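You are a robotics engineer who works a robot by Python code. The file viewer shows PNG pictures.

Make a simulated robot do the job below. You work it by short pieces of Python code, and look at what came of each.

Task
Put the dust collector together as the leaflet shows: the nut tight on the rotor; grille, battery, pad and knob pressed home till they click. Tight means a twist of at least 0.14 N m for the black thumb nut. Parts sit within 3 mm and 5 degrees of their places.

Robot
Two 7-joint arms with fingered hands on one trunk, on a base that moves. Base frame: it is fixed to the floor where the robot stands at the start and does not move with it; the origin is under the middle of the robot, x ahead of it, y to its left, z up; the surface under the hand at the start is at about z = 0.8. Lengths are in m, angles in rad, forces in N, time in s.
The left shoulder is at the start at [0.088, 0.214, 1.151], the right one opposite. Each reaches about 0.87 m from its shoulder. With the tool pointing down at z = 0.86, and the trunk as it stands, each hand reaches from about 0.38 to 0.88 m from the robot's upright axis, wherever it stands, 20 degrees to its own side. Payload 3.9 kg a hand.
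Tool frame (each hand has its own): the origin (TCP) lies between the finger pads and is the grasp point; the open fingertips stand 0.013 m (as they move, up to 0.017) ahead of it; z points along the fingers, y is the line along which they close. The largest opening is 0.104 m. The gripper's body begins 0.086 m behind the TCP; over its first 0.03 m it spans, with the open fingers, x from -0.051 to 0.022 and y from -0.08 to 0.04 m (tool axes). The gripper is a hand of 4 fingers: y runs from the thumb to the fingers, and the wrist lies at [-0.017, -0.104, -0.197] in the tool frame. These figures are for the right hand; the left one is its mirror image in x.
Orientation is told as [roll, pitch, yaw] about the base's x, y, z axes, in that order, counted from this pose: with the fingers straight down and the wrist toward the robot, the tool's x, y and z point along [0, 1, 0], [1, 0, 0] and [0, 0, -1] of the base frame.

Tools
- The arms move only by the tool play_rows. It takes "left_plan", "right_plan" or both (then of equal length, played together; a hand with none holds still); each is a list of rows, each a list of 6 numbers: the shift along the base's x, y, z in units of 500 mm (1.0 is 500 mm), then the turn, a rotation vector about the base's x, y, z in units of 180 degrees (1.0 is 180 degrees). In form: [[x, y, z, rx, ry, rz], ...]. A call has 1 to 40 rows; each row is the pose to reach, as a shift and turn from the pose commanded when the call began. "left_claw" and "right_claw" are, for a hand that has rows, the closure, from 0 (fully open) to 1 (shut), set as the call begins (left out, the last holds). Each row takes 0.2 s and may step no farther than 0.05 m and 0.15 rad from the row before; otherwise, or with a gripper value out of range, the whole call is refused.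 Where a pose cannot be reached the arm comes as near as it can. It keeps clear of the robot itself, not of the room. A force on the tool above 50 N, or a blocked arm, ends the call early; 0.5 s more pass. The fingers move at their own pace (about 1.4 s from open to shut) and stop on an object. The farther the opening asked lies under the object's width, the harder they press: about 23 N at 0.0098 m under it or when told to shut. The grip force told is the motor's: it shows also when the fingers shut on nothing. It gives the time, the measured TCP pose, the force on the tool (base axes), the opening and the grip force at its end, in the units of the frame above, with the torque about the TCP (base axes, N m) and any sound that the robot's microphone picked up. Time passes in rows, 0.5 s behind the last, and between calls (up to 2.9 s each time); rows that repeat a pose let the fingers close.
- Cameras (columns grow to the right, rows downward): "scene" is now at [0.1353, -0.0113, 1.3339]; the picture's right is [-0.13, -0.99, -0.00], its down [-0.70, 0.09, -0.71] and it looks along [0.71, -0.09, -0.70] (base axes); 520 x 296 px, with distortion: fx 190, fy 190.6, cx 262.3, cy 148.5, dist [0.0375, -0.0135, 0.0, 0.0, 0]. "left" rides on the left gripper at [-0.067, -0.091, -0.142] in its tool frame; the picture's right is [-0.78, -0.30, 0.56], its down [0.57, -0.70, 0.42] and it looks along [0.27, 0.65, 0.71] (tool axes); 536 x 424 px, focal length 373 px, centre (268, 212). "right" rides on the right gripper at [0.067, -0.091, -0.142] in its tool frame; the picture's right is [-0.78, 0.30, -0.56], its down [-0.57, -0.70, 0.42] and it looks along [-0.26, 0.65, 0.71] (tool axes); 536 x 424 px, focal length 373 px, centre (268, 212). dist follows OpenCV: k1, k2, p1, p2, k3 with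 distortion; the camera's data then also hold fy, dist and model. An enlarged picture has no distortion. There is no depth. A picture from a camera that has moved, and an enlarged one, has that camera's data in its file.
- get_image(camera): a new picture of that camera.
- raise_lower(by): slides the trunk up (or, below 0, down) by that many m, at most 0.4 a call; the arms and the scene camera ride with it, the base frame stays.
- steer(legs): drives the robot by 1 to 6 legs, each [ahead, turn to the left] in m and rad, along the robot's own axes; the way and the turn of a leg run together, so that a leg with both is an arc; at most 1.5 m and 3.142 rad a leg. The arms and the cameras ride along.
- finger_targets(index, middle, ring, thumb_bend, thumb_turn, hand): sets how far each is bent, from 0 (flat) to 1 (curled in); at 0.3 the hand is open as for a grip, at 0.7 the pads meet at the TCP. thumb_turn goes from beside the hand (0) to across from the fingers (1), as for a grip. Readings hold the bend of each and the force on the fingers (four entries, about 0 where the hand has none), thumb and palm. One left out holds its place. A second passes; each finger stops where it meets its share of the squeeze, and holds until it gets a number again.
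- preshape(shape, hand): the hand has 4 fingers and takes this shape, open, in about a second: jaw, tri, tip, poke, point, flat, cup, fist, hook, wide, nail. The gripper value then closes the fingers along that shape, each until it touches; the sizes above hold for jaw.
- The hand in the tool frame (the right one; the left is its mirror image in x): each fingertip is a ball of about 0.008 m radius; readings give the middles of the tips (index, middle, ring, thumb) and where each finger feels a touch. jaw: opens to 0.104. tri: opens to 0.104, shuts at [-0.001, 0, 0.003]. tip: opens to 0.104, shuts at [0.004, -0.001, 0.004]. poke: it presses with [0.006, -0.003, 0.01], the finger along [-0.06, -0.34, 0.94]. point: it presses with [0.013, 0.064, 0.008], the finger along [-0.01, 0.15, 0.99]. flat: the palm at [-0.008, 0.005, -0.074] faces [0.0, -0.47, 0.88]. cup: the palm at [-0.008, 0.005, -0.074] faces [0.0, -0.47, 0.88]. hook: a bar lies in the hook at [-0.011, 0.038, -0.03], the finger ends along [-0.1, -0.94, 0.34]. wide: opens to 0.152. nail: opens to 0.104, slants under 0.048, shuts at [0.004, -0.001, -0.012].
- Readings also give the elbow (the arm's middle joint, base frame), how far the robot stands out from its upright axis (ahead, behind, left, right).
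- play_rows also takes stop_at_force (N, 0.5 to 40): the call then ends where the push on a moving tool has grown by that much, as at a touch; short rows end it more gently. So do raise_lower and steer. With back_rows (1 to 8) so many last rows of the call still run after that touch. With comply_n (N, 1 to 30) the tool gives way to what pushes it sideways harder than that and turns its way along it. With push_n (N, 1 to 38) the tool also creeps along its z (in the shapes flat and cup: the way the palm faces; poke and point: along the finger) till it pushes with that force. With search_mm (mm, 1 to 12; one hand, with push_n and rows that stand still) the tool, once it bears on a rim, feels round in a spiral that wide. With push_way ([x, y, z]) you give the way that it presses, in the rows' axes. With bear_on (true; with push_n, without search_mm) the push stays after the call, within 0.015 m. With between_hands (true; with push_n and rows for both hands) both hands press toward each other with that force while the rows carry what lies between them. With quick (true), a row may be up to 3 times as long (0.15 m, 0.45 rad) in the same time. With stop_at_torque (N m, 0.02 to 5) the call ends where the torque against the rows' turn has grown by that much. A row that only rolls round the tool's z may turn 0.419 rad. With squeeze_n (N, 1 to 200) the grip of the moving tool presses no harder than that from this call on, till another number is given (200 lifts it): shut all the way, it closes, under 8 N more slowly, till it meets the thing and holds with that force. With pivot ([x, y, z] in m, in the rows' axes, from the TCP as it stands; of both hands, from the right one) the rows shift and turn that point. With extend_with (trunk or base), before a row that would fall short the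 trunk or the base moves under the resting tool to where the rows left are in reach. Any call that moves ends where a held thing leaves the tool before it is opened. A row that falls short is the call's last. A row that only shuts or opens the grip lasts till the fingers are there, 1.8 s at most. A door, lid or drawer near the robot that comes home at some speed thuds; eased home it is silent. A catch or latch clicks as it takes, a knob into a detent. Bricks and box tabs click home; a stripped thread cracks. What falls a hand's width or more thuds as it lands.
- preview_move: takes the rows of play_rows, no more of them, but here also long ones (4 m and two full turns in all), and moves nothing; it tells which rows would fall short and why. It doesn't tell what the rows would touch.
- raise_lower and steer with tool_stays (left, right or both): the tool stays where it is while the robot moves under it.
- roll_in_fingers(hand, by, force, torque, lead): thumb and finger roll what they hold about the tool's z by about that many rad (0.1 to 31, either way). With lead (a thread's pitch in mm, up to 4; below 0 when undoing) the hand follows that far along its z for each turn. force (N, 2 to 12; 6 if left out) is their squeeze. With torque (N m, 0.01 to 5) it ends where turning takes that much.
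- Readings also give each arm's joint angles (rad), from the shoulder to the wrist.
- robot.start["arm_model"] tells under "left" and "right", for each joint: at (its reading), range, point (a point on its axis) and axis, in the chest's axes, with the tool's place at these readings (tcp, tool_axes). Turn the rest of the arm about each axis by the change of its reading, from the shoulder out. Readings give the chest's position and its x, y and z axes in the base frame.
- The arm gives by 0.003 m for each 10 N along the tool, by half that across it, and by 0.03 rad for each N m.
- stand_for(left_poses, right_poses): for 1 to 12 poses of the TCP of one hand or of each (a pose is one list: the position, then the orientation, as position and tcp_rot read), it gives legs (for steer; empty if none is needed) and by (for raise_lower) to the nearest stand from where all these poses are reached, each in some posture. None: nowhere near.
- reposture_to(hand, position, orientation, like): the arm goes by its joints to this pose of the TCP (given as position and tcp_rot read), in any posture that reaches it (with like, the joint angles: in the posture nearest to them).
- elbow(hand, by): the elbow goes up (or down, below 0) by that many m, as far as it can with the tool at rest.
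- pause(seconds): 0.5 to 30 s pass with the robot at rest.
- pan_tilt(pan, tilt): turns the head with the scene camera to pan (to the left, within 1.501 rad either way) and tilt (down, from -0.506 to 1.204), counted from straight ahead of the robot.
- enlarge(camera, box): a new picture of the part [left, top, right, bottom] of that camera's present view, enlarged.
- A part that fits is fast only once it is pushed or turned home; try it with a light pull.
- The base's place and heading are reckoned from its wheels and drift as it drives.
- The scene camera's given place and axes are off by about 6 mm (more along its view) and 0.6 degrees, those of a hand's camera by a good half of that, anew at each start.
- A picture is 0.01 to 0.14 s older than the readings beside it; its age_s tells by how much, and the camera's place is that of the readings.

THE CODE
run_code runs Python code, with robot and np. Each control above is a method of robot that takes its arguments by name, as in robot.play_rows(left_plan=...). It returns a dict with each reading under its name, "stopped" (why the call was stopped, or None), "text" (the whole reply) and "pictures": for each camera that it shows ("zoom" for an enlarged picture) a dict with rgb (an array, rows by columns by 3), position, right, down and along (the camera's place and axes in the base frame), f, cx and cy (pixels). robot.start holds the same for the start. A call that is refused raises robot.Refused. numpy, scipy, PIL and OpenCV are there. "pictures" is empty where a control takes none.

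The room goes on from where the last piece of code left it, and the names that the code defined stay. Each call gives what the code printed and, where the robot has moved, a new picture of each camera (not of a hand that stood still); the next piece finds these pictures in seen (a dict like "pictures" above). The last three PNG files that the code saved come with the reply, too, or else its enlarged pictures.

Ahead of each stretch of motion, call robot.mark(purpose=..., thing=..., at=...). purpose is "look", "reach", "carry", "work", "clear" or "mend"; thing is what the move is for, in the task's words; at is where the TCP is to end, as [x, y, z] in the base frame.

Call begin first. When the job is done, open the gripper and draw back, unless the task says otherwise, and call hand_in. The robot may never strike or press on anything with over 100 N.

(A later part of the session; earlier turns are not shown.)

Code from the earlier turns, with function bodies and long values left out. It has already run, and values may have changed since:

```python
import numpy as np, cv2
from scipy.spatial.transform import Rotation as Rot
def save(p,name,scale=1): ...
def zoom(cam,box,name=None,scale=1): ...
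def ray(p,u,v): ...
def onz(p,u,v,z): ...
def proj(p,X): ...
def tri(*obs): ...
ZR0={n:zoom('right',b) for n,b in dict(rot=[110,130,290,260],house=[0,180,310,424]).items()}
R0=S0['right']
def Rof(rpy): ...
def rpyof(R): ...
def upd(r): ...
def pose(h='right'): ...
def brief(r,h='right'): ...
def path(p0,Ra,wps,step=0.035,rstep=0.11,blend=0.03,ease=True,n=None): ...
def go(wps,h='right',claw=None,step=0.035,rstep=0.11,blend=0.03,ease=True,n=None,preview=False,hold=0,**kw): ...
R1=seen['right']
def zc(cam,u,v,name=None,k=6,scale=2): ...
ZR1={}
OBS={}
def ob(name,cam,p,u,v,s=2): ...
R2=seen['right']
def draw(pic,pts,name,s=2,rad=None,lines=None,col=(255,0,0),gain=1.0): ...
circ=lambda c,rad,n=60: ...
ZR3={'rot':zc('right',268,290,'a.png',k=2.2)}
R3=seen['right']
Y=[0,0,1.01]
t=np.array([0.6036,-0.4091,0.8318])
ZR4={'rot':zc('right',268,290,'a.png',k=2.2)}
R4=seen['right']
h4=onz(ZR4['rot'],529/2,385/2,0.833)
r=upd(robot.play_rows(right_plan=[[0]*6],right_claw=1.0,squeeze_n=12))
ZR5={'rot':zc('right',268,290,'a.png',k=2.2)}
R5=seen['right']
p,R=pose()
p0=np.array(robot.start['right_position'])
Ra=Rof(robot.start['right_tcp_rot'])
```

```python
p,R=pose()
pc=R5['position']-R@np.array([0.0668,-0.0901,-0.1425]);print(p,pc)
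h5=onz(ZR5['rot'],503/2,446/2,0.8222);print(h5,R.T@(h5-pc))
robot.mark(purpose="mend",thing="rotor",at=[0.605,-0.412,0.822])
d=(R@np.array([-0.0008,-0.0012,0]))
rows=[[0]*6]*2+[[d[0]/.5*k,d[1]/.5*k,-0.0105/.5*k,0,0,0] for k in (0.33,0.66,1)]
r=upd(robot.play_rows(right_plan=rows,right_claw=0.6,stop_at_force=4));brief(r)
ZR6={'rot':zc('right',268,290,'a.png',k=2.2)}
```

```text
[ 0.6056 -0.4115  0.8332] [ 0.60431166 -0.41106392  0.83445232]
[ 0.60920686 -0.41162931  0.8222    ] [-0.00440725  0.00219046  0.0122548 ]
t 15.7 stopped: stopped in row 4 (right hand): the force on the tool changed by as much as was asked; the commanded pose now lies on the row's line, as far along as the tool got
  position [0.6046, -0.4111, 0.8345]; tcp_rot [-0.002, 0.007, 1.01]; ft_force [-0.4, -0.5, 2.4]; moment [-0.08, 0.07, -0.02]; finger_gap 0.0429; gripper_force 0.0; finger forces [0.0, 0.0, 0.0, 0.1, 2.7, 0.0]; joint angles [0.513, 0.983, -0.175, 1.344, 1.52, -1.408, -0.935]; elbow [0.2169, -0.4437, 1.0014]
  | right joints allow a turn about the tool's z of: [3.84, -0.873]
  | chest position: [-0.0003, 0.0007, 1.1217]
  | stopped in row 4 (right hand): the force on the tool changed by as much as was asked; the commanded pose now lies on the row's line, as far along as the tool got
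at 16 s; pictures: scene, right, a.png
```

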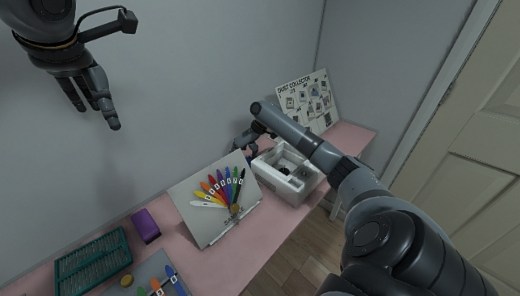

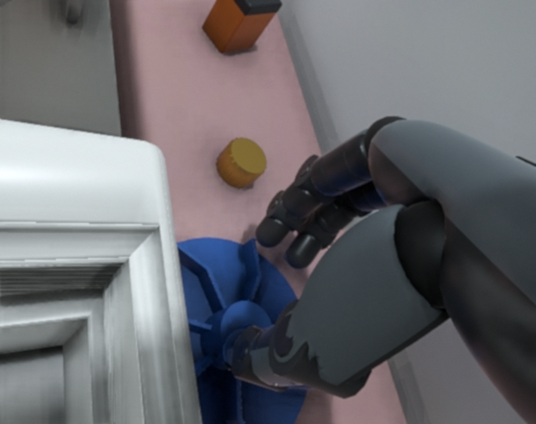

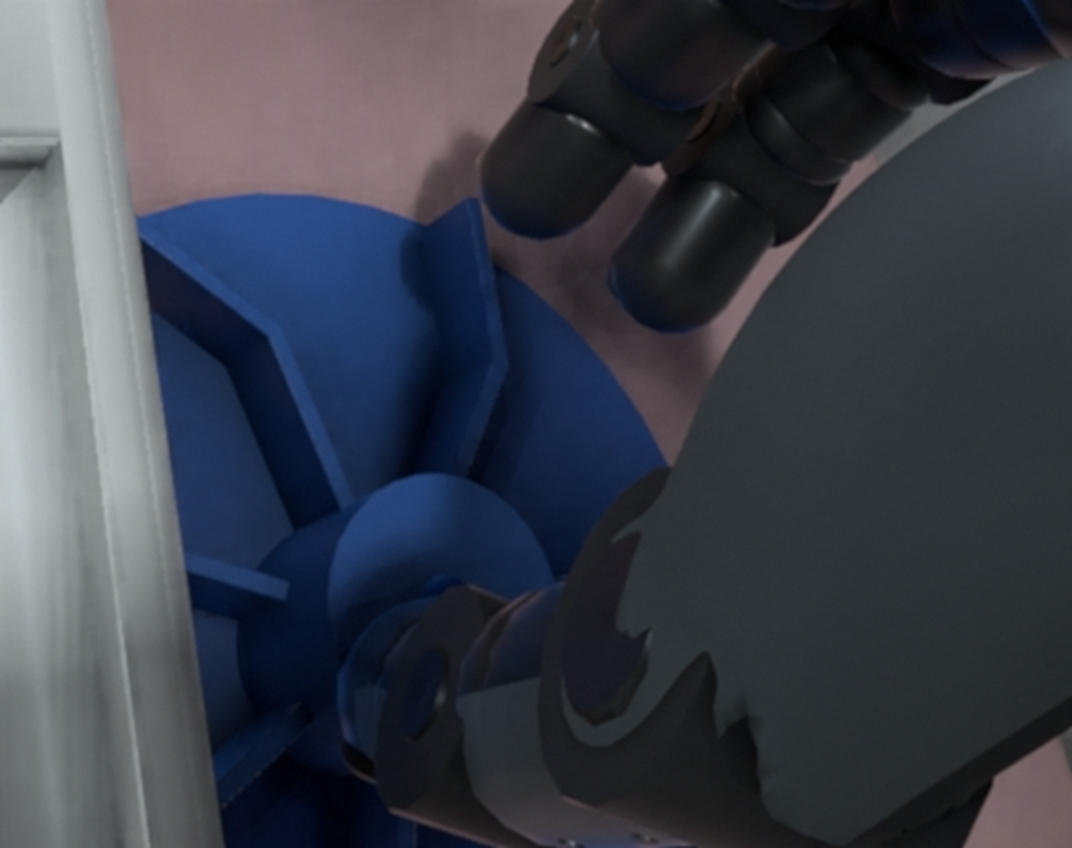

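```python
R6=seen['right'];r6=r
print([l for l in r['text'].split('\n') if 'right_touch' in l or 'right_fingertips' in l])
ZR6['house']=zoom('right',[0,100,270,314],'a.png',2)
save(R1,'b.png',2);save(R4,'c.png',2)
```

```text
['right_fingertips: [[0.0083, 0.0291, 0.004], [-0.0109, 0.0286, 0.0041], [-0.0306, -0.0073, -0.054], [-0.0002, -0.0325, 0.0028]]', 'right_touch: [-, -, -, [-0.0003, -0.0323, 0.0104]]']
at 16 s; pictures: a.png, b.png, c.png
```

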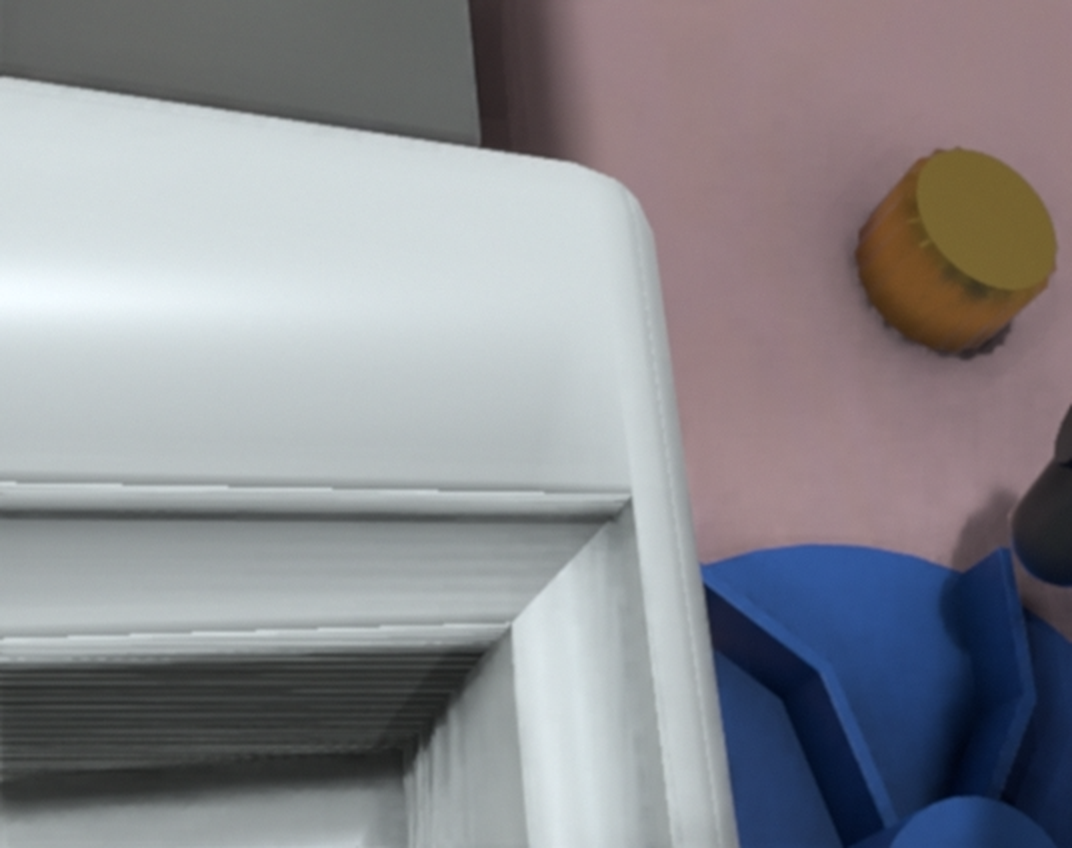

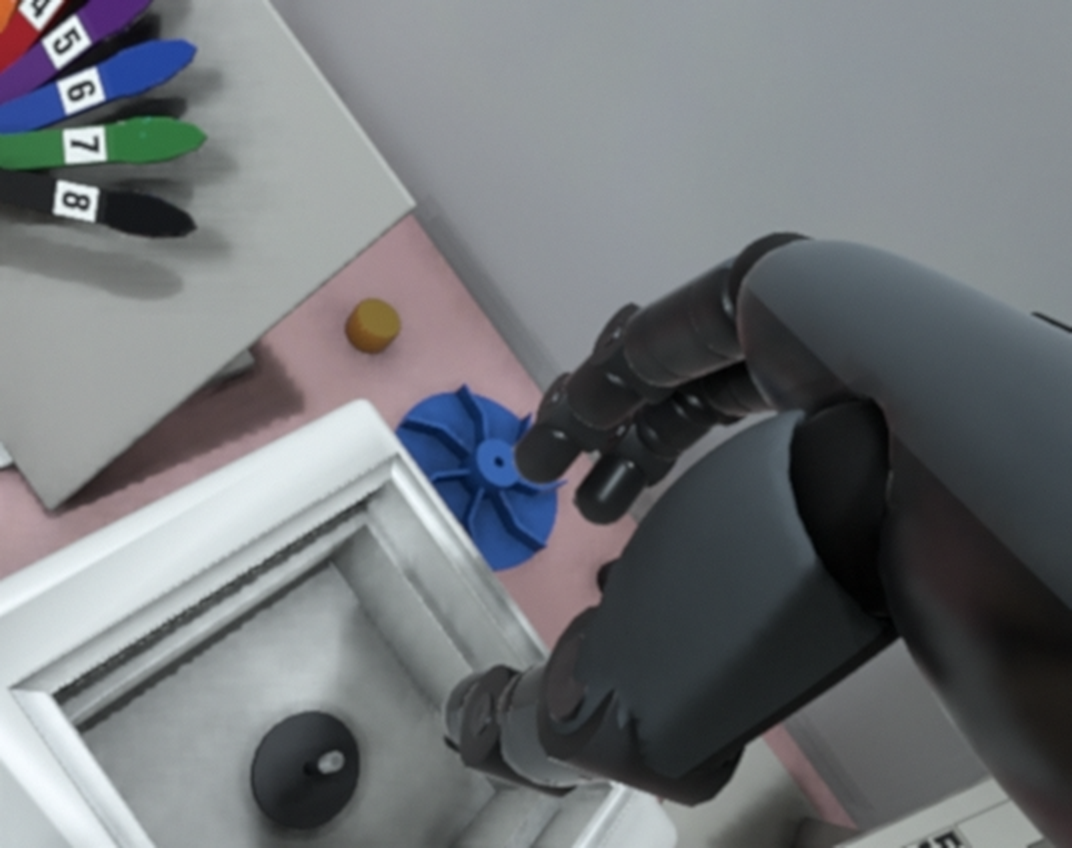

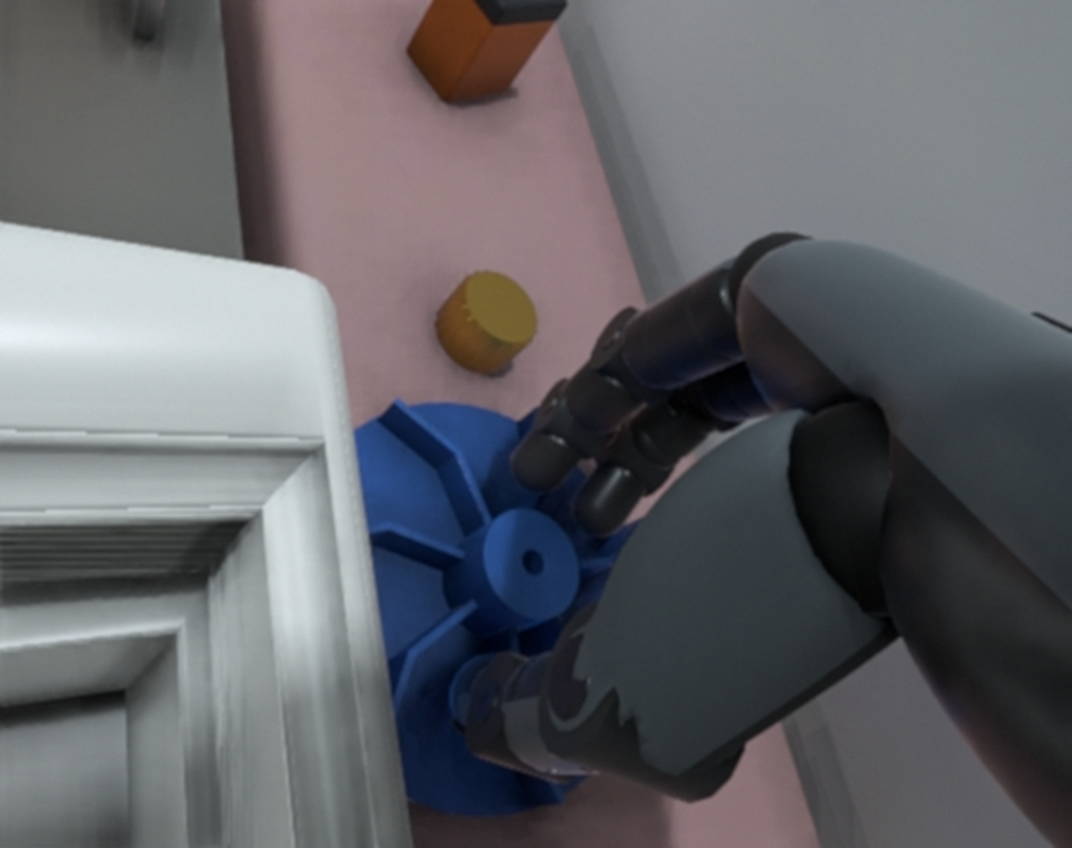

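```python
from scipy.optimize import least_squares
ob('P1','right',ZR1['rot'],190,318);ob('P1','right',ZR6['house'],633,497);ob('P1','right',ZR0['house'],281,57,1);ob('P1','right',ZR4['rot'],72,119);ob('P1','right',R3,76,147,1);ob('P1','right',R2,92,742)
ob('P2','right',ZR1['rot'],160,432);ob('P2','right',ZR6['house'],512,624);ob('P2','right',R4,262,511);ob('P2','right',ZR0['rot2'],326,720)
ob('P1','right',ZR0['rot2'],310,614)
ob('knob','right',ZR6['house'],987,219);ob('knob','right',R2,222,333);ob('knob','right',R1,377,320);ob('knob','right',R4,500,308)
ob('batc','right',R2,58,88);ob('batc','right',R4,447,100)
ob('P3','right',R4,180,630);ob('P3','right',ZR1['rot'],46,636)
ob('P4','right',R4,125,692);ob('P4','right',R1,330,562);ob('P4','right',ZR0['house'],262,128,1)
ob('P5','right',R1,11,688);ob('P5','right',ZR0['house'],160,273,1)
ob('boardTR','right',R0,275,258);ob('boardTR','right',R1,416,206)
ob('boardBR','right',R0,92,558);ob('boardBR','right',R1,52,513)
ob('hub2','right',ZR3['rot'],352,229);ob('hub2','right',ZR4['rot'],529,385)
ob('hub5','right',ZR5['rot'],503,446)
MOUNT=np.array([0.0668,-0.0901,-0.1425])
def camR(p): return np.array([p['right'],p['down'],p['along']]).T
def orth(M): u,s,vt=np.linalg.svd(M);return u@vt
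def corrected(p,d,e=None):
    R=orth(camR(p));t=np.array(p['position'])+R@d[:3];R=R@Rot.from_rotvec(d[3:]).as_matrix()
    if e is not None: t=t+e[:3];R=Rot.from_rotvec(e[3:]).as_matrix()@R
    q=dict(p);q.update(position=t,right=R[:,0],down=R[:,1],along=R[:,2]);return q
def vkey(p): return tuple(np.round(np.r_[p['position'],p['along']],4))
PRI={}  # name -> list of (fn(X)->resid)
def BA(cams=('right',),names=None,verbose=True,sig_t=0.0007,sig_r=0.0015):
    names=names or [n for n,o in OBS.items() if len({vkey(x[1]) for x in o if x[0] in cams})>=2 or n in PRI]
    obs=[(i,x) for i,n in enumerate(names) for x in OBS[n] if x[0] in cams]
    views=sorted({vkey(x[1]) for i,x in obs});vi={k:i for i,k in enumerate(views)}
    X0=[]
    for n in names:
        o=[x[1:] for x in OBS[n] if x[0] in cams]
        X0.append(tri(*o)[0] if len({vkey(x[0]) for x in o})>1 else onz(*o[0],0.83))
    nc=len(cams);nv=len(views)
    ovi=[vi[vkey(x[1])] for i,x in obs]
    def unpack(z): return z[:6*nc].reshape(nc,6),z[6*nc:6*nc+6*nv].reshape(nv,6),z[6*nc+6*nv:].reshape(-1,3)
    def res(z):
        D,E,X=unpack(z);out=[]
        for (i,(c,p,u,v)),k in zip(obs,ovi):
            q=corrected(p,D[cams.index(c)],E[k]);out+=list((proj(q,X[i])-[u,v])/(0.7+0.0006*p['f']))
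        for c,d in zip(cams,D):
            s=2 if c=='scene' else 1.2
            out+=list(d/np.array([0.002,0.002,0.005,0.004,0.004,0.004])/s)
        out+=list((E/np.array([sig_t]*3+[sig_r]*3)).ravel())
        for i,n in enumerate(names):
            for f in PRI.get(n,[]): out+=list(np.atleast_1d(f(X[i])))
        return np.array(out)
    z0=np.r_[np.zeros(6*nc+6*nv),np.array(X0).ravel()]
    s=least_squares(res,z0,x_scale=0.001,loss='soft_l1',f_scale=2.0);D,E,X=unpack(s.x)
    cov=np.linalg.inv(s.jac.T@s.jac);sd=np.sqrt(np.diag(cov));sD,sE,sX=unpack(sd)
    rr=res(s.x)[:2*len(obs)].reshape(-1,2)
    if verbose:
        for c,d,sd_ in zip(cams,D,sD): print(c,np.round(d*1000,1),'+-',np.round(sd_*1000,1))
        for i,n in enumerate(names): print(n,np.round(X[i],4),np.round(sX[i]*1000,1),[round(float(np.linalg.norm(a)),1) for a,(j,_) in zip(rr,obs) if j==i])
        print('view err mm',np.round(np.abs(E).max(0)*1000,1),'cost',s.cost)
    return dict(zip(cams,D)),dict(zip(names,X)),{k:E[i] for k,i in vi.items()}
D,X,E=BA()
PRI['hub']=[lambda X:(X[2]-0.823)/0.001];PRI['hub2']=PRI['hub']
p5=np.array([0.605,-0.4113,0.8338]);R5t=Rof([-0.003,0.005,1.009])
PRI['hub5']=[lambda X:(X-(p5+R5t@np.array([-0.0012,-0.0012,0.0108])))/np.array([0.0015,0.0015,0.001])]
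D,X,E=BA()
```

```text
right [-0.1 -0.5  2.2 -3.1 -7.8  0.7] +- [2.  1.8 3.  3.2 3.8 4.2]
hub [ 0.629  -0.4279  0.8236] [2.2 1.6 4.5] [0.1, 0.4, 0.3]
A [ 0.6002 -0.3816  0.8142] [1.6 1.6 4.1] [0.3, 0.3, 0.1]
B [ 0.6474 -0.377   0.8139] [2.5 1.7 4.7] [0.2, 0.2, 0.0]
C [ 0.6798 -0.4106  0.814 ] [3.8 1.7 5.6] [0.2, 0.2, 0.1]
D [ 0.6741 -0.4572  0.8137] [4.9 1.8 6.5] [0.3, 0.3]
E [ 0.6325 -0.4813  0.8156] [4.8 1.8 7. ] [0.1, 0.1]
shaft [ 0.4658 -0.4966  0.8462] [2.3 1.7 6.1] [0.3, 0.2]
P1 [ 0.5319 -0.4098  0.8902] [1.3 1.4 3.5] [0.4, 0.1, 2.6, 0.6, 0.7, 0.3, 0.4]
P2 [ 0.5255 -0.4173  0.8858] [1.4 1.4 3.6] [1.1, 0.5, 2.2, 1.4]
knob [ 0.6167 -0.3236  0.8172] [2.  2.2 4.4] [0.5, 0.4, 1.4, 0.1]
batc [ 0.6188 -0.2199  0.8028] [2.8 5.  5.7] [0.1, 0.2]
P3 [ 0.5221 -0.4253  0.8562] [1.4 1.5 3.7] [0.1, 0.1]
P4 [ 0.5208 -0.4277  0.8145] [1.5 1.5 4.5] [1.5, 2.0, 4.1]
P5 [ 0.3887 -0.4213  0.8909] [1.5 1.5 4.6] [0.1, 0.2]
boardTR [ 0.5438 -0.3469  0.9621] [2.8 1.7 4.3] [0.5, 0.4]
boardBR [ 0.4348 -0.3562  0.8079] [1.9 1.9 6.3] [1.1, 0.7]
hub2 [ 0.6038 -0.4076  0.831 ] [2.6 1.9 5.1] [0.6, 0.6]
view err mm [0.5 0.9 0.5 0.5 1.1 0.4] cost 22.954485956591604
right [-1.1  0.6  3.4 -3.  -8.   1.2] +- [1.2 1.3 2.1 3.1 3.2 4.2]
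hub [ 0.6281 -0.428   0.8227] [1.5 1.3 1. ] [0.3, 0.6, 0.5]
A [ 0.6001 -0.3817  0.8122] [1.5 1.3 2.2] [0.3, 0.3, 0.2]
B [ 0.6472 -0.3771  0.8119] [2.3 1.4 3. ] [0.3, 0.2, 0.1]
C [ 0.6794 -0.4107  0.8122] [3.5 1.3 3.9] [0.2, 0.2, 0.1]
D [ 0.6738 -0.4573  0.8118] [4.8 1.4 5.3] [0.4, 0.3]
E [ 0.6322 -0.4814  0.8137] [4.7 1.5 5.8] [0.1, 0.1]
shaft [ 0.4657 -0.4968  0.8438] [2.2 1.5 5. ] [0.3, 0.2]
P1 [ 0.5319 -0.4099  0.8879] [1.2 1.1 1.6] [0.5, 0.1, 2.6, 0.7, 0.9, 0.5, 0.4]
P2 [ 0.5254 -0.4174  0.8836] [1.3 1.1 1.8] [1.2, 0.5, 2.0, 1.4]
knob [ 0.6167 -0.3236  0.8149] [1.9 1.9 2.7] [0.6, 0.4, 1.4, 0.3]
batc [ 0.619  -0.2194  0.8003] [2.7 4.6 4.2] [0.2, 0.2]
P3 [ 0.522  -0.4255  0.8541] [1.3 1.2 2.1] [0.1, 0.1]
P4 [ 0.5207 -0.4278  0.8124] [1.4 1.2 3.2] [1.5, 2.0, 4.1]
P5 [ 0.3885 -0.4214  0.8887] [1.4 1.3 3.5] [0.2, 0.2]
boardTR [ 0.5437 -0.347   0.9601] [2.7 1.6 3.1] [0.5, 0.4]
boardBR [ 0.4346 -0.3562  0.8058] [1.9 1.8 5.5] [1.1, 0.7]
hub2 [ 0.6074 -0.4059  0.8234] [1.4 1.3 1. ] [0.9, 0.9]
hub5 [ 0.6054 -0.4124  0.8231] [1.2 1.1 1. ] [0.1]
view err mm [0.6 0.8 0.6 0.5 1.3 0.5] cost 24.786137342864993
at 16 s; pictures: none, as the robot has not moved
```

```python
def cp(p,cam='right'): return corrected(p,D[cam],E.get(vkey(p)))
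def fitcirc(p,pts,z,rad=None,s=2):
    P=np.array([onz(p,u/s,v/s,z)[:2] for u,v in pts])
    f=lambda q:np.linalg.norm(P-q[:2],axis=1)-(rad or q[2])
    q0=np.r_[P.mean(0),0.01]
    A=np.c_[2*P,np.ones(len(P))];w=np.linalg.lstsq(A,(P**2).sum(1),rcond=None)[0];q0=np.r_[w[:2],np.sqrt(w[2]+w[0]**2+w[1]**2)]
    s_=least_squares(f,q0);return np.r_[s_.x[:2],z],(rad or s_.x[2]),np.round(s_.fun*1000,2)
print(fitcirc(cp(ZR4['rot']),[(422,365),(505,267),(630,405),(555,510),(455,455),(590,310)],0.823))
Z=cp(ZR6['rot'])
hub6,_,e=fitcirc(Z,[(330,600),(358,510),(430,473),(500,497),(552,575),(337,650)],0.823,0.0142);print(hub6,e)
draw(Z,[hub6],'a.png',lines=[circ(hub6,0.0142),circ(hub6-[0,0,0.021],0.0142),circ(hub6-[0,0,0.021],0.055)],gain=1.5)
for pts in [[(468,472),(502,362)],[(347,503),(272,328)],[(287,592),(190,565)]]:
    print([round(float(np.degrees(np.arctan2(*(onz(Z,u/2,v/2,0.813)-hub6)[[1,0]]))),1) for u,v in pts])
p,R=pose();print(R.T@(hub6-p))
```

```text
(array([ 0.60784734, -0.40600993,  0.823     ]), np.float64(0.013951340059159646), array([ 0.12,  0.08,  0.01,  0.16, -0.24, -0.12]))
[ 0.5945079  -0.42865433  0.823     ] [-0.25  0.11  0.07 -0.13 -0.39 -0.28]
[56.0, 58.4]
[110.9, 110.0]
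[161.2, 161.6]
[-0.00076686 -0.02015216  0.01164291]
at 16 s; pictures: a.png
```

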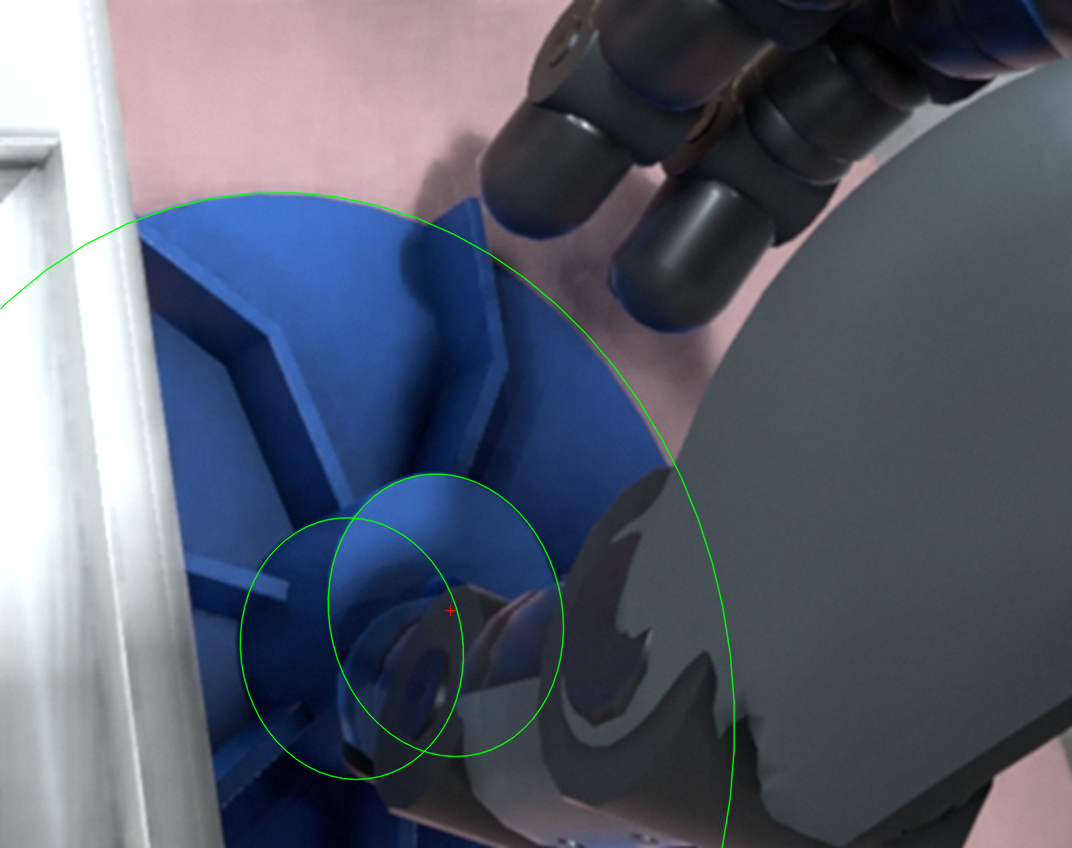

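```python
robot.mark(purpose="mend",thing="rotor",at=[0.595,-0.428,0.822])
p,R=pose();Y=[0,0,1.01]
t=np.array([0.5947,-0.4283,0.8225])
r=go([(p+[0,0,0.008],Y),(np.r_[t[:2],p[2]+0.008],Y),(t,Y)],blend=0.003,step=0.008,stop_at_force=4)
ZR7={'rot':zc('right',268,290,k=2.2)}
p,R=pose()
draw(cp(ZR7['rot']),[hub6],'a.png',lines=[circ(hub6,0.014)],gain=1.5);print(R.T@(hub6-p))
```

```text
t 18.4 stopped: stopped in row 8 (right hand): the force on the tool changed by as much as was asked; the commanded pose now lies on the row's line, as far along as the tool got
  position [0.5941, -0.4275, 0.8262]; tcp_rot [-0.004, -0.004, 1.009]; ft_force [0.8, 0.9, -0.3]; moment [0.03, -0.04, -0.01]; finger_gap 0.0414; gripper_force 0.0; finger forces [0.7, 0.0, 0.1, 0.0, 0.0, 0.0]; joint angles [0.475, 0.995, -0.141, 1.328, 1.541, -1.408, -0.984]; elbow [0.2078, -0.451, 1.0007]
  | right joints allow a turn about the tool's z of: [3.84, -0.873]
  | chest position: [0.0002, 0.0005, 1.1217]
  | stopped in row 8 (right hand): the force on the tool changed by as much as was asked; the commanded pose now lies on the row's line, as far along as the tool got
[-0.00094733 -0.00077241  0.00320075]
at 18 s; pictures: scene, right, a.png
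```

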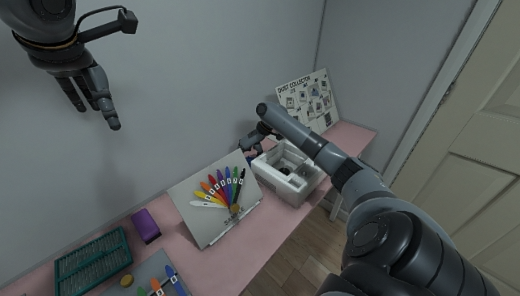

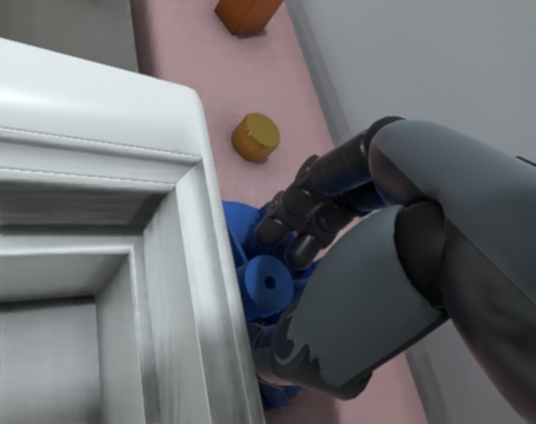

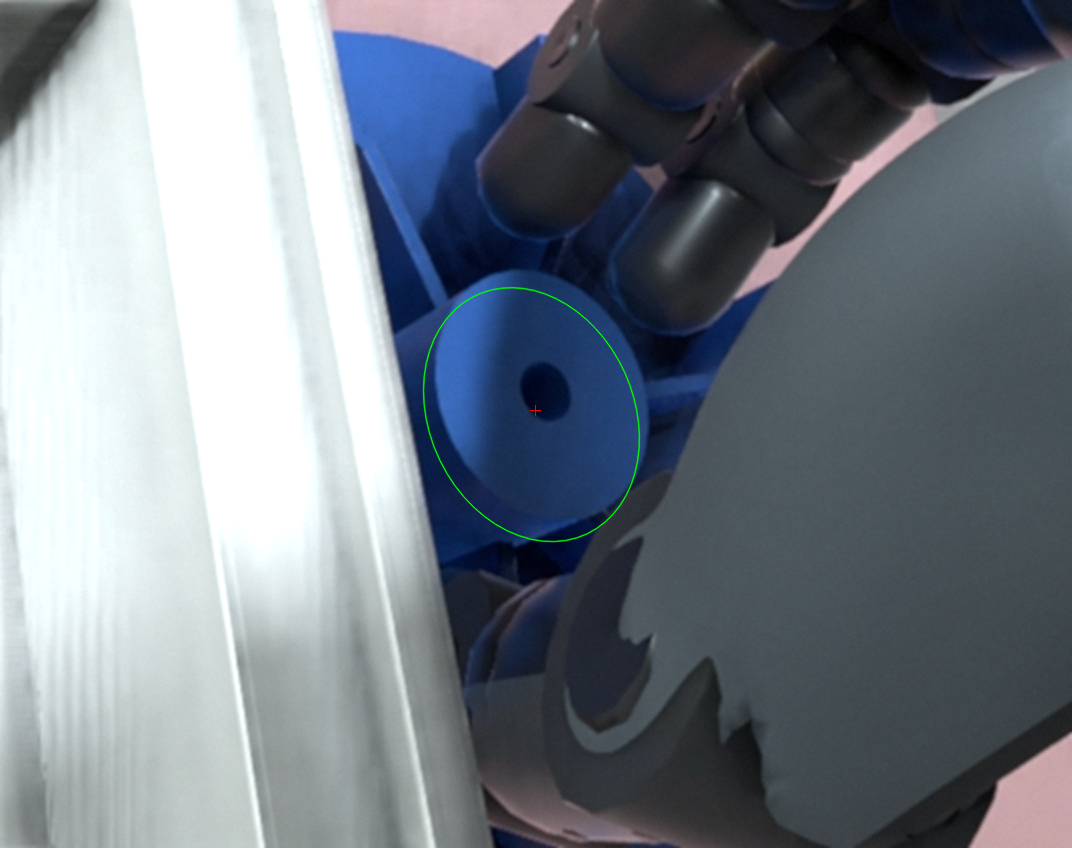

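```python
def touch(r,h='right'): print([l for l in r['text'].split('\n') if l.startswith((h+'_touch',h+'_fingertips',h+'_mean'))])
touch(r)
p,R=pose();h7=onz(cp(ZR7['rot']),545/2,391/2,0.823);print(h7,R.T@(h7-p))
pc=seen['right']['position']-R@MOUNT;print(pc,R.T@(h7-pc))
```

```text
['right_fingertips: [[0.0083, 0.0291, 0.004], [-0.0109, 0.0286, 0.0041], [-0.0306, -0.0073, -0.054], [0.0, -0.0295, 0.0022]]', 'right_touch: [[0.0063, 0.0311, 0.013], -, -, -]']
[ 0.59626626 -0.42653914  0.823     ] [-0.00130861  0.00195434  0.0032131 ]
[ 0.59441436 -0.42905574  0.82682988] [-0.00021128  0.00310097  0.00384319]
at 18 s; pictures: none, as the robot has not moved
```

```python
d=R@np.array([-0.0005,0.0015,0])/0.5
r=upd(robot.play_rows(right_plan=[[d[0],d[1],0,0,0,0]]*3,push_n=3));brief(r);touch(r)
r=upd(robot.play_rows(right_plan=[[0]*6],right_claw=1.0,squeeze_n=12));brief(r);touch(r)
ZR8={'rot':zc('right',268,290,'a.png',k=2.2)}
```

```text
t 19.4 stopped: None
  position [0.5956, -0.4261, 0.8265]; tcp_rot [-0.002, -0.004, 1.009]; ft_force [-0.6, -1.3, 2.6]; moment [0.06, -0.03, 0.0]; finger_gap 0.0413; gripper_force 0.1; finger forces [2.3, 0.0, 0.0, 0.0, 0.0, 0.1]; joint angles [0.48, 0.991, -0.145, 1.325, 1.539, -1.408, -0.984]; elbow [0.2092, -0.4515, 0.9989]
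  | right joints allow a turn about the tool's z of: [3.84, -0.873]
  | chest position: [-0.0001, 0.0007, 1.1218]
['right_mean force: [-1.13, -0.21, 2.33]', 'right_fingertips: [[0.0089, 0.0281, 0.0041], [-0.0109, 0.0286, 0.0041], [-0.0306, -0.0073, -0.054], [0.0, -0.0295, 0.0022]]', 'right_touch: [[0.0062, 0.0295, 0.0131], -, -, -]']
t 21.1 stopped: None
  position [0.5957, -0.427, 0.8249]; tcp_rot [-0.002, -0.002, 1.009]; ft_force [-0.3, -0.4, -0.8]; moment [0.01, 0.01, 0.0]; finger_gap 0.0213; gripper_force 9.5; finger forces [3.8, 2.7, 0.0, 0.0, 6.3, 0.0]; joint angles [0.478, 0.991, -0.147, 1.326, 1.538, -1.407, -0.984]; elbow [0.2117, -0.4513, 0.9974]
  | right joints allow a turn about the tool's z of: [3.84, -0.873]
  | chest position: [0.0002, 0.0005, 1.1217]
['right_mean force: [0.1, 0.14, 1.2]', 'right_fingertips: [[0.0079, 0.0166, 0.0046], [-0.0112, 0.0181, 0.003], [-0.0302, -0.0068, -0.0584], [0.0007, -0.0197, 0.0036]]', 'right_touch: [[0.0062, 0.0115, 0.0041], [-0.0133, 0.0151, 0.0088], -, [-0.0009, -0.0129, 0.0033]]']
at 21 s; pictures: scene, right, a.png
```

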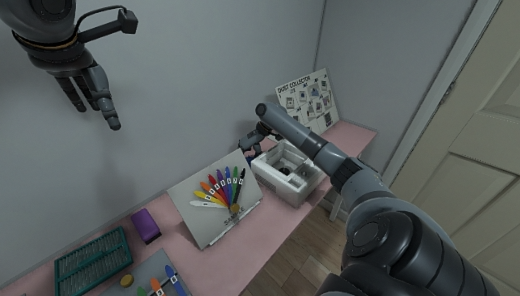

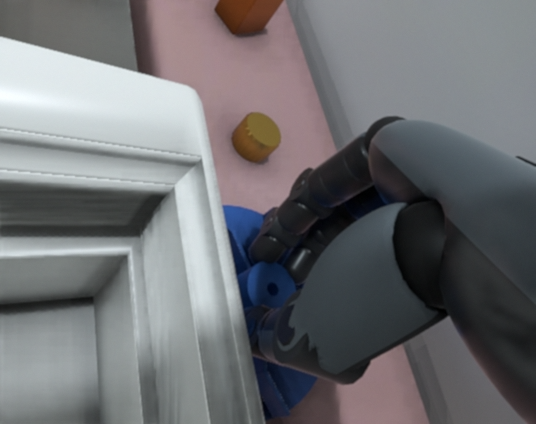

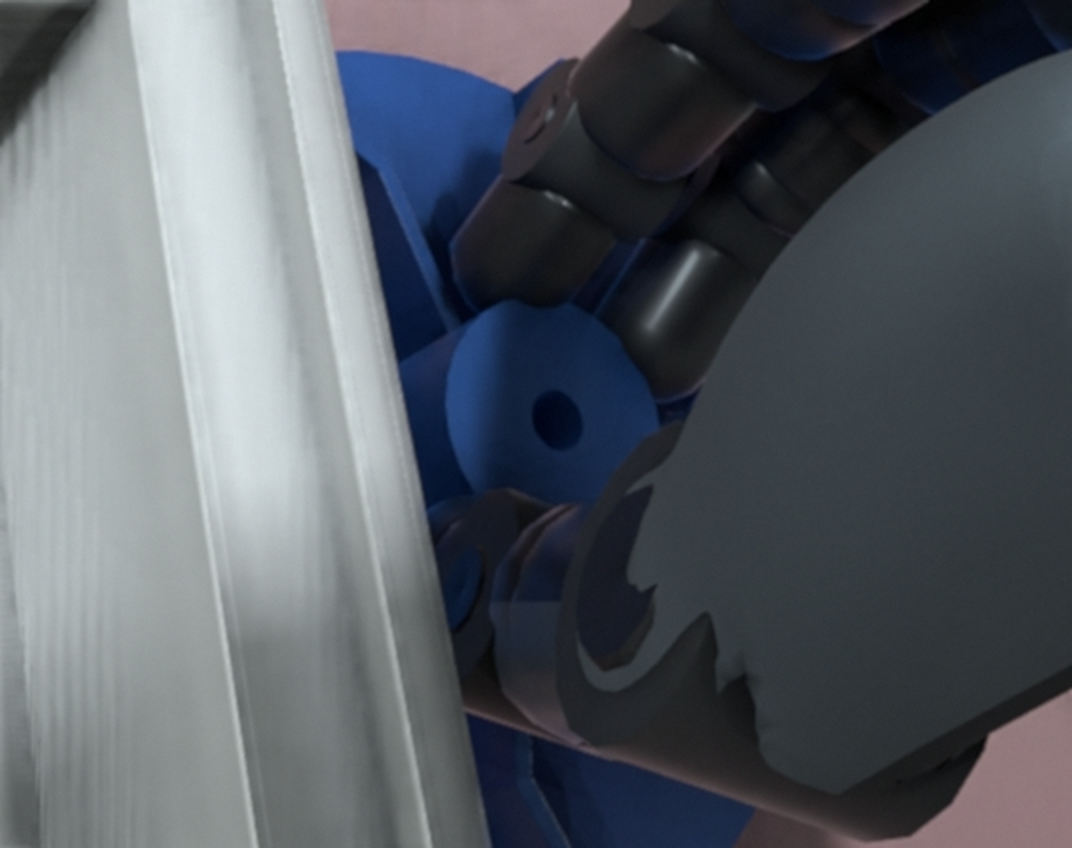

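```python
robot.mark(purpose="carry",thing="rotor",at=[0.466,-0.497,0.84])
p,R=pose()
r=go([(p+[0.002,0,0.006],Y),(p+[0.012,0,0.025],Y)],step=0.008,blend=0.004);touch(r)
ZR9={'rot':zc('right',268,290,'a.png',k=2.2)}
```

```text
t 22.6 stopped: None
  position [0.6084, -0.4266, 0.8502]; tcp_rot [-0.002, -0.002, 1.009]; ft_force [-0.3, -0.8, -0.6]; moment [0.05, 0.03, 0.04]; finger_gap 0.0195; gripper_force 7.7; finger forces [5.1, 3.8, 0.0, 0.0, 8.2, 0.0]; joint angles [0.548, 0.997, -0.154, 1.292, 1.538, -1.447, -0.967]; elbow [0.224, -0.4477, 1.0106]
  | right joints allow a turn about the tool's z of: [2.618, -0.698]
  | chest position: [-0.0004, 0.0008, 1.1223]
['right_fingertips: [[0.0075, 0.0156, 0.0037], [-0.0105, 0.0171, 0.0027], [-0.0306, -0.0056, -0.0658], [0.0007, -0.0197, 0.0036]]', 'right_touch: [[0.0065, 0.0104, 0.0041], [-0.0116, 0.0132, 0.0066], -, [-0.001, -0.0143, 0.0029]]']
at 23 s; pictures: scene, right, a.png
```

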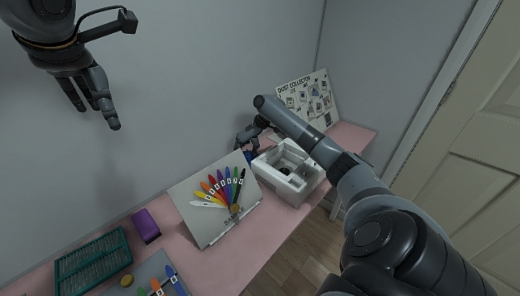

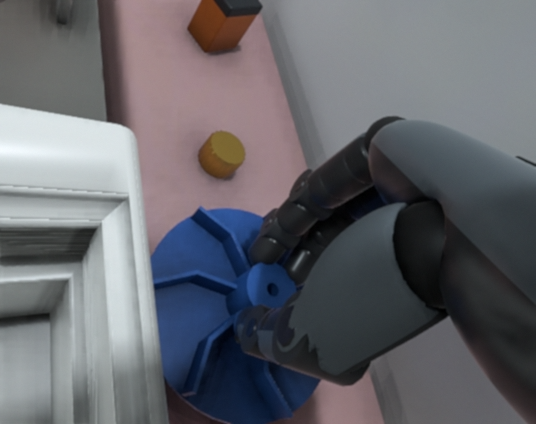

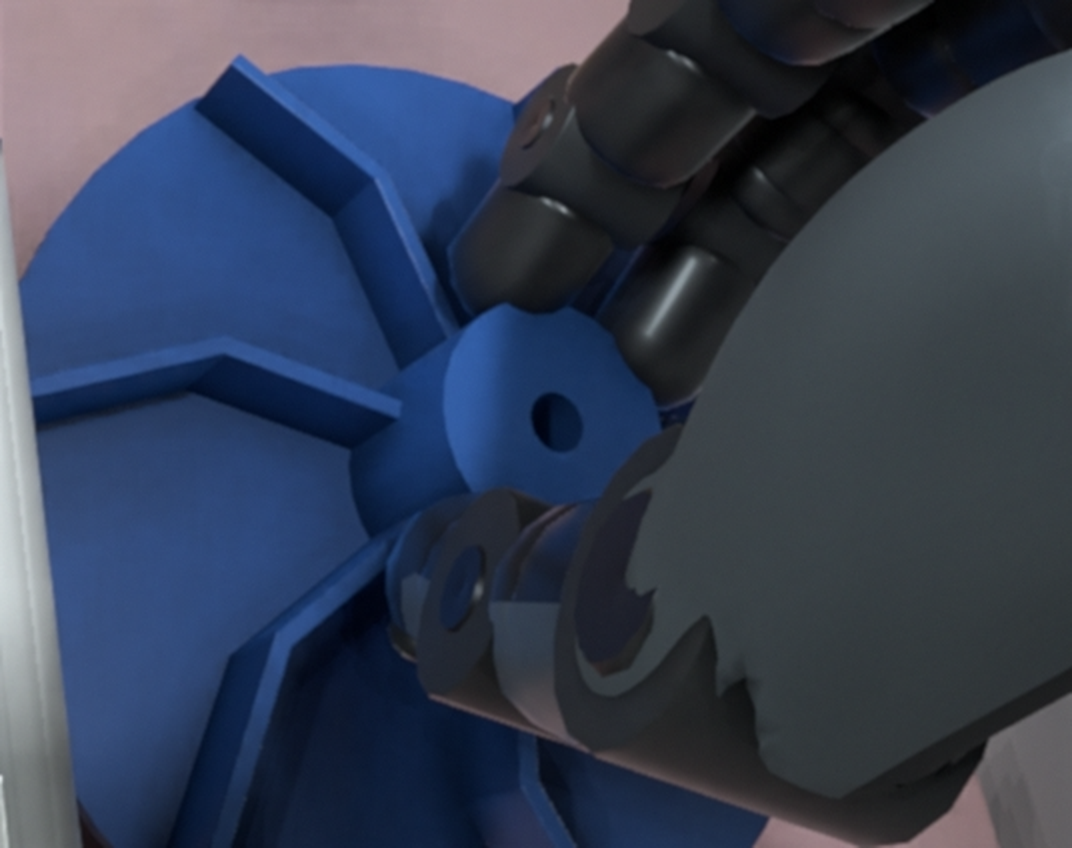

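```python
r=go([([0.608,-0.43,0.955],[0,0,0.9]),([0.52,-0.48,0.955],[0,0,0.6])],step=0.025,blend=0.025);touch(r)
R10=robot.get_image(camera='right')['pictures']['right']
u,v=proj(cp(R10),X['shaft']);print(u,v)
ZR10={'shaft':zc('right',u,v,'a.png',k=4),'rot':zc('right',268,290,'b.png',k=2.0)}
```

```text
t 25.3 stopped: None
  position [0.5197, -0.4813, 0.9545]; tcp_rot [0.003, 0.0, 0.601]; ft_force [-0.2, 0.0, -0.7]; moment [-0.01, -0.01, -0.02]; finger_gap 0.0187; gripper_force 8.9; finger forces [5.2, 3.6, 0.2, 0.0, 7.6, 0.1]; joint angles [0.082, 1.234, 0.302, 1.744, 1.58, -1.414, -0.461]; elbow [0.1132, -0.496, 1.0372]
  | right joints allow a turn about the tool's z of: [3.316, -2.443]
  | chest position: [-0.0006, 0.0007, 1.1219]
['right_fingertips: [[0.0075, 0.0156, 0.0037], [-0.0108, 0.0163, 0.0037], [-0.0306, -0.0056, -0.0658], [0.0011, -0.0203, 0.0034]]', 'right_touch: [[0.0063, 0.0105, 0.0039], [-0.0098, 0.013, 0.0063], -, [0.0001, -0.0135, 0.0023]]']
114.82868305298683 400.3826731184577
at 25 s; pictures: scene, right, a.png, b.png
```

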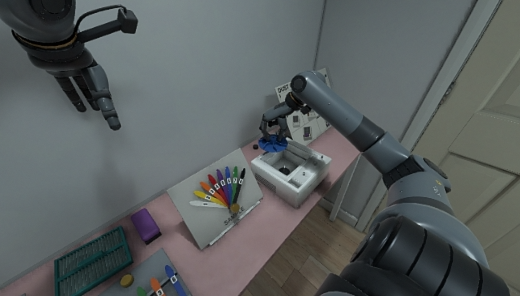

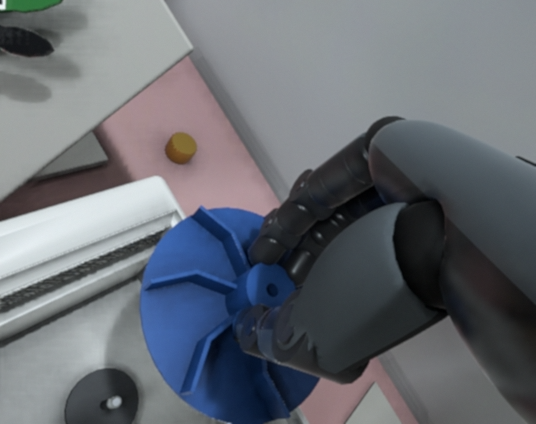

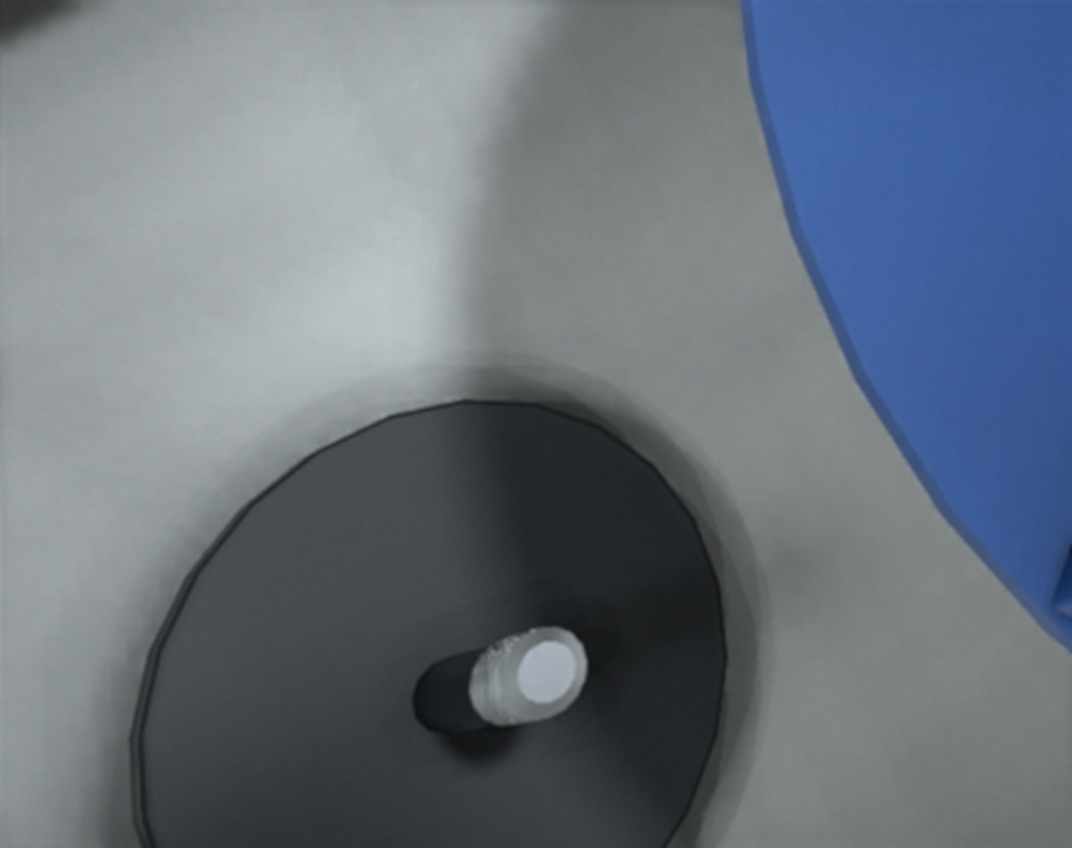

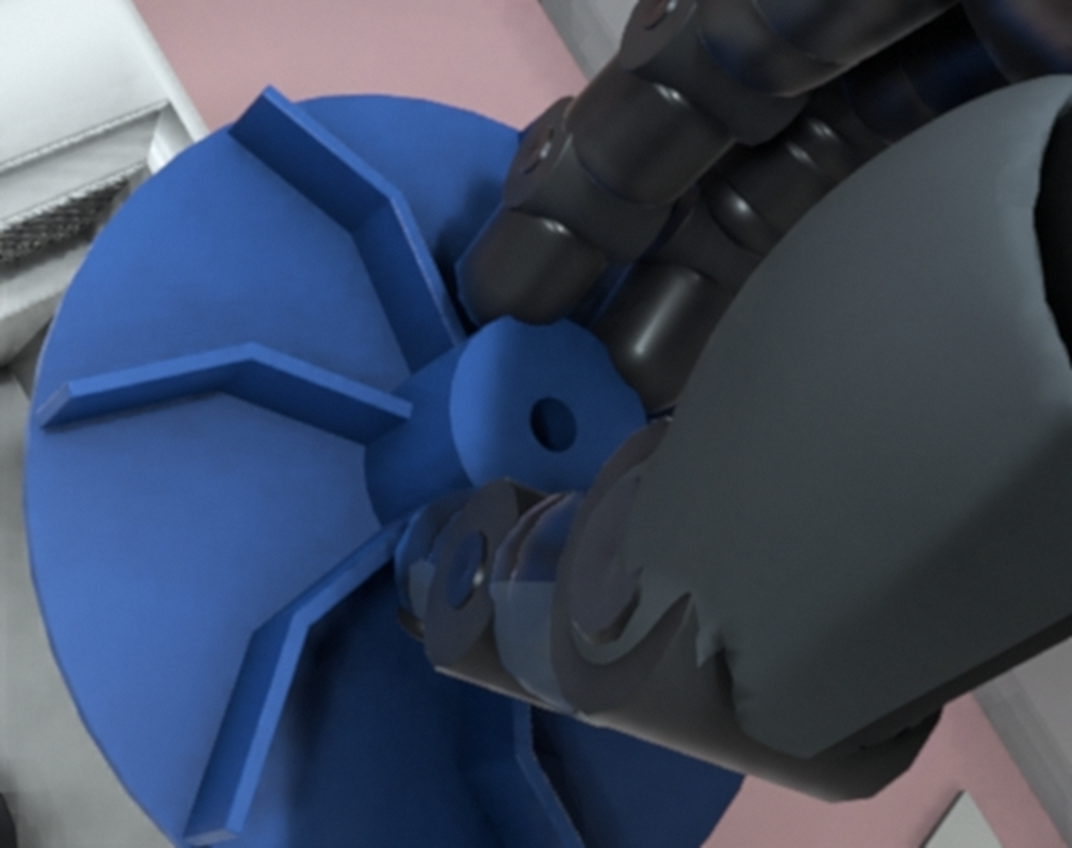

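```python
ob('shaft','right',ZR10['shaft'],546,671);ob('knob','right',R10,183.5,145,1);ob('P1','right',ZR10['rot'],168,101)
ob('shaftb','right',ZR10['shaft'],448,694);ob('shaftb','right',ZR1['shaft'],532,412);ob('shaftb','right',ZR0['shaft'],496,408)
D,X,E=BA()
def planehit(p,u,v,c,n):
    o,d=ray(p,u,v);return o+d*((c-o)@n)/(d@n)
Z=cp(ZR10['rot']);p,R=pose()
def f(q):
    c=q[:3];n=Rot.from_rotvec([q[3],q[4],0]).apply([0,0,1]);out=list((proj(Z,c)*2-[553,424])*0.0001)
    for u,v in [(451,410),(470,338),(480,487),(645,410),(595,340)]: out.append(np.linalg.norm(planehit(Z,u/2,v/2,c,n)-c)-0.014)
    c2=c-n*0.021
    for u,v in [(27,480),(44,350),(101,232),(370,95),(480,120),(62,670),(157,845),(720,810)]: out.append(np.linalg.norm(planehit(Z,u/2,v/2,c2,n)-c2)-0.055)
    return np.array(out)
s=least_squares(f,np.r_[p,0,0],x_scale=0.001);print(s.x,np.round(s.fun*1000,2))
pc=R10['position']-R@MOUNT
print('hub in tool',R.T@(s.x[:3]-p),R.T@(s.x[:3]-pc),'shaft - hub',X['shaft']-s.x[:3])
HUBFIT=s.x
```

```text
right [-1.   0.7  3.7 -2.3 -8.4  1.5] +- [1.2 1.3 2.  3.  3.1 4.2]
hub [ 0.6282 -0.428   0.8227] [1.4 1.3 1. ] [0.2, 0.5, 0.5]
A [ 0.6003 -0.3817  0.8121] [1.5 1.2 2.2] [0.3, 0.3, 0.2]
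B [ 0.6473 -0.3772  0.812 ] [2.3 1.3 3. ] [0.3, 0.2, 0.1]
C [ 0.6794 -0.4107  0.8122] [3.5 1.3 3.9] [0.2, 0.2, 0.0]
D [ 0.6741 -0.4573  0.8116] [4.8 1.4 5.2] [0.3, 0.3]
E [ 0.6326 -0.4815  0.8133] [4.6 1.5 5.7] [0.1, 0.0]
shaft [ 0.4667 -0.4973  0.8416] [1.6 1.3 3. ] [0.3, 0.3, 0.1]
P1 [ 0.5321 -0.41    0.8878] [1.2 1.1 1.6] [0.5, 0.2, 2.6, 0.7, 0.9, 0.5, 0.4, 0.6]
P2 [ 0.5256 -0.4175  0.8835] [1.2 1.1 1.8] [1.2, 0.5, 2.0, 1.4]
knob [ 0.6166 -0.3238  0.8149] [1.9 1.9 2.6] [0.7, 0.6, 1.2, 0.3, 1.8]
batc [ 0.6191 -0.2194  0.8001] [2.7 4.6 4.2] [0.2, 0.3]
P3 [ 0.5222 -0.4255  0.854 ] [1.3 1.1 2. ] [0.0, 0.0]
P4 [ 0.5208 -0.4278  0.8123] [1.4 1.2 3.2] [1.6, 2.0, 4.1]
P5 [ 0.3887 -0.4216  0.8883] [1.4 1.2 3.4] [0.2, 0.3]
boardTR [ 0.5438 -0.3471  0.96  ] [2.7 1.5 3.1] [0.6, 0.4]
boardBR [ 0.4348 -0.3563  0.8056] [1.8 1.7 5.4] [1.2, 0.8]
hub2 [ 0.6074 -0.406   0.8234] [1.4 1.3 1. ] [1.0, 0.9]
hub5 [ 0.6054 -0.4124  0.8231] [1.2 1.1 1. ] [0.1]
shaftb [ 0.4665 -0.4972  0.8118] [1.6 1.3 3.2] [0.2, 0.3, 0.2]
view err mm [0.6 0.9 0.5 1.  1.2 0.5] cost 27.273898000881367
[ 0.52002194 -0.48294742  0.95268255 -0.0095015   0.04661674] [ 0.06  0.3   0.27  0.53 -0.3   0.96  0.31 -0.13 -0.31 -0.69 -0.31 -0.2
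  0.21  1.31 -0.86]
hub in tool [-0.00154624 -0.00066603  0.00181282] [-0.00152834 -0.00070546  0.00211312] shaft - hub [-0.05329955 -0.0143532  -0.11108104]
at 25 s; pictures: none, as the robot has not moved
```

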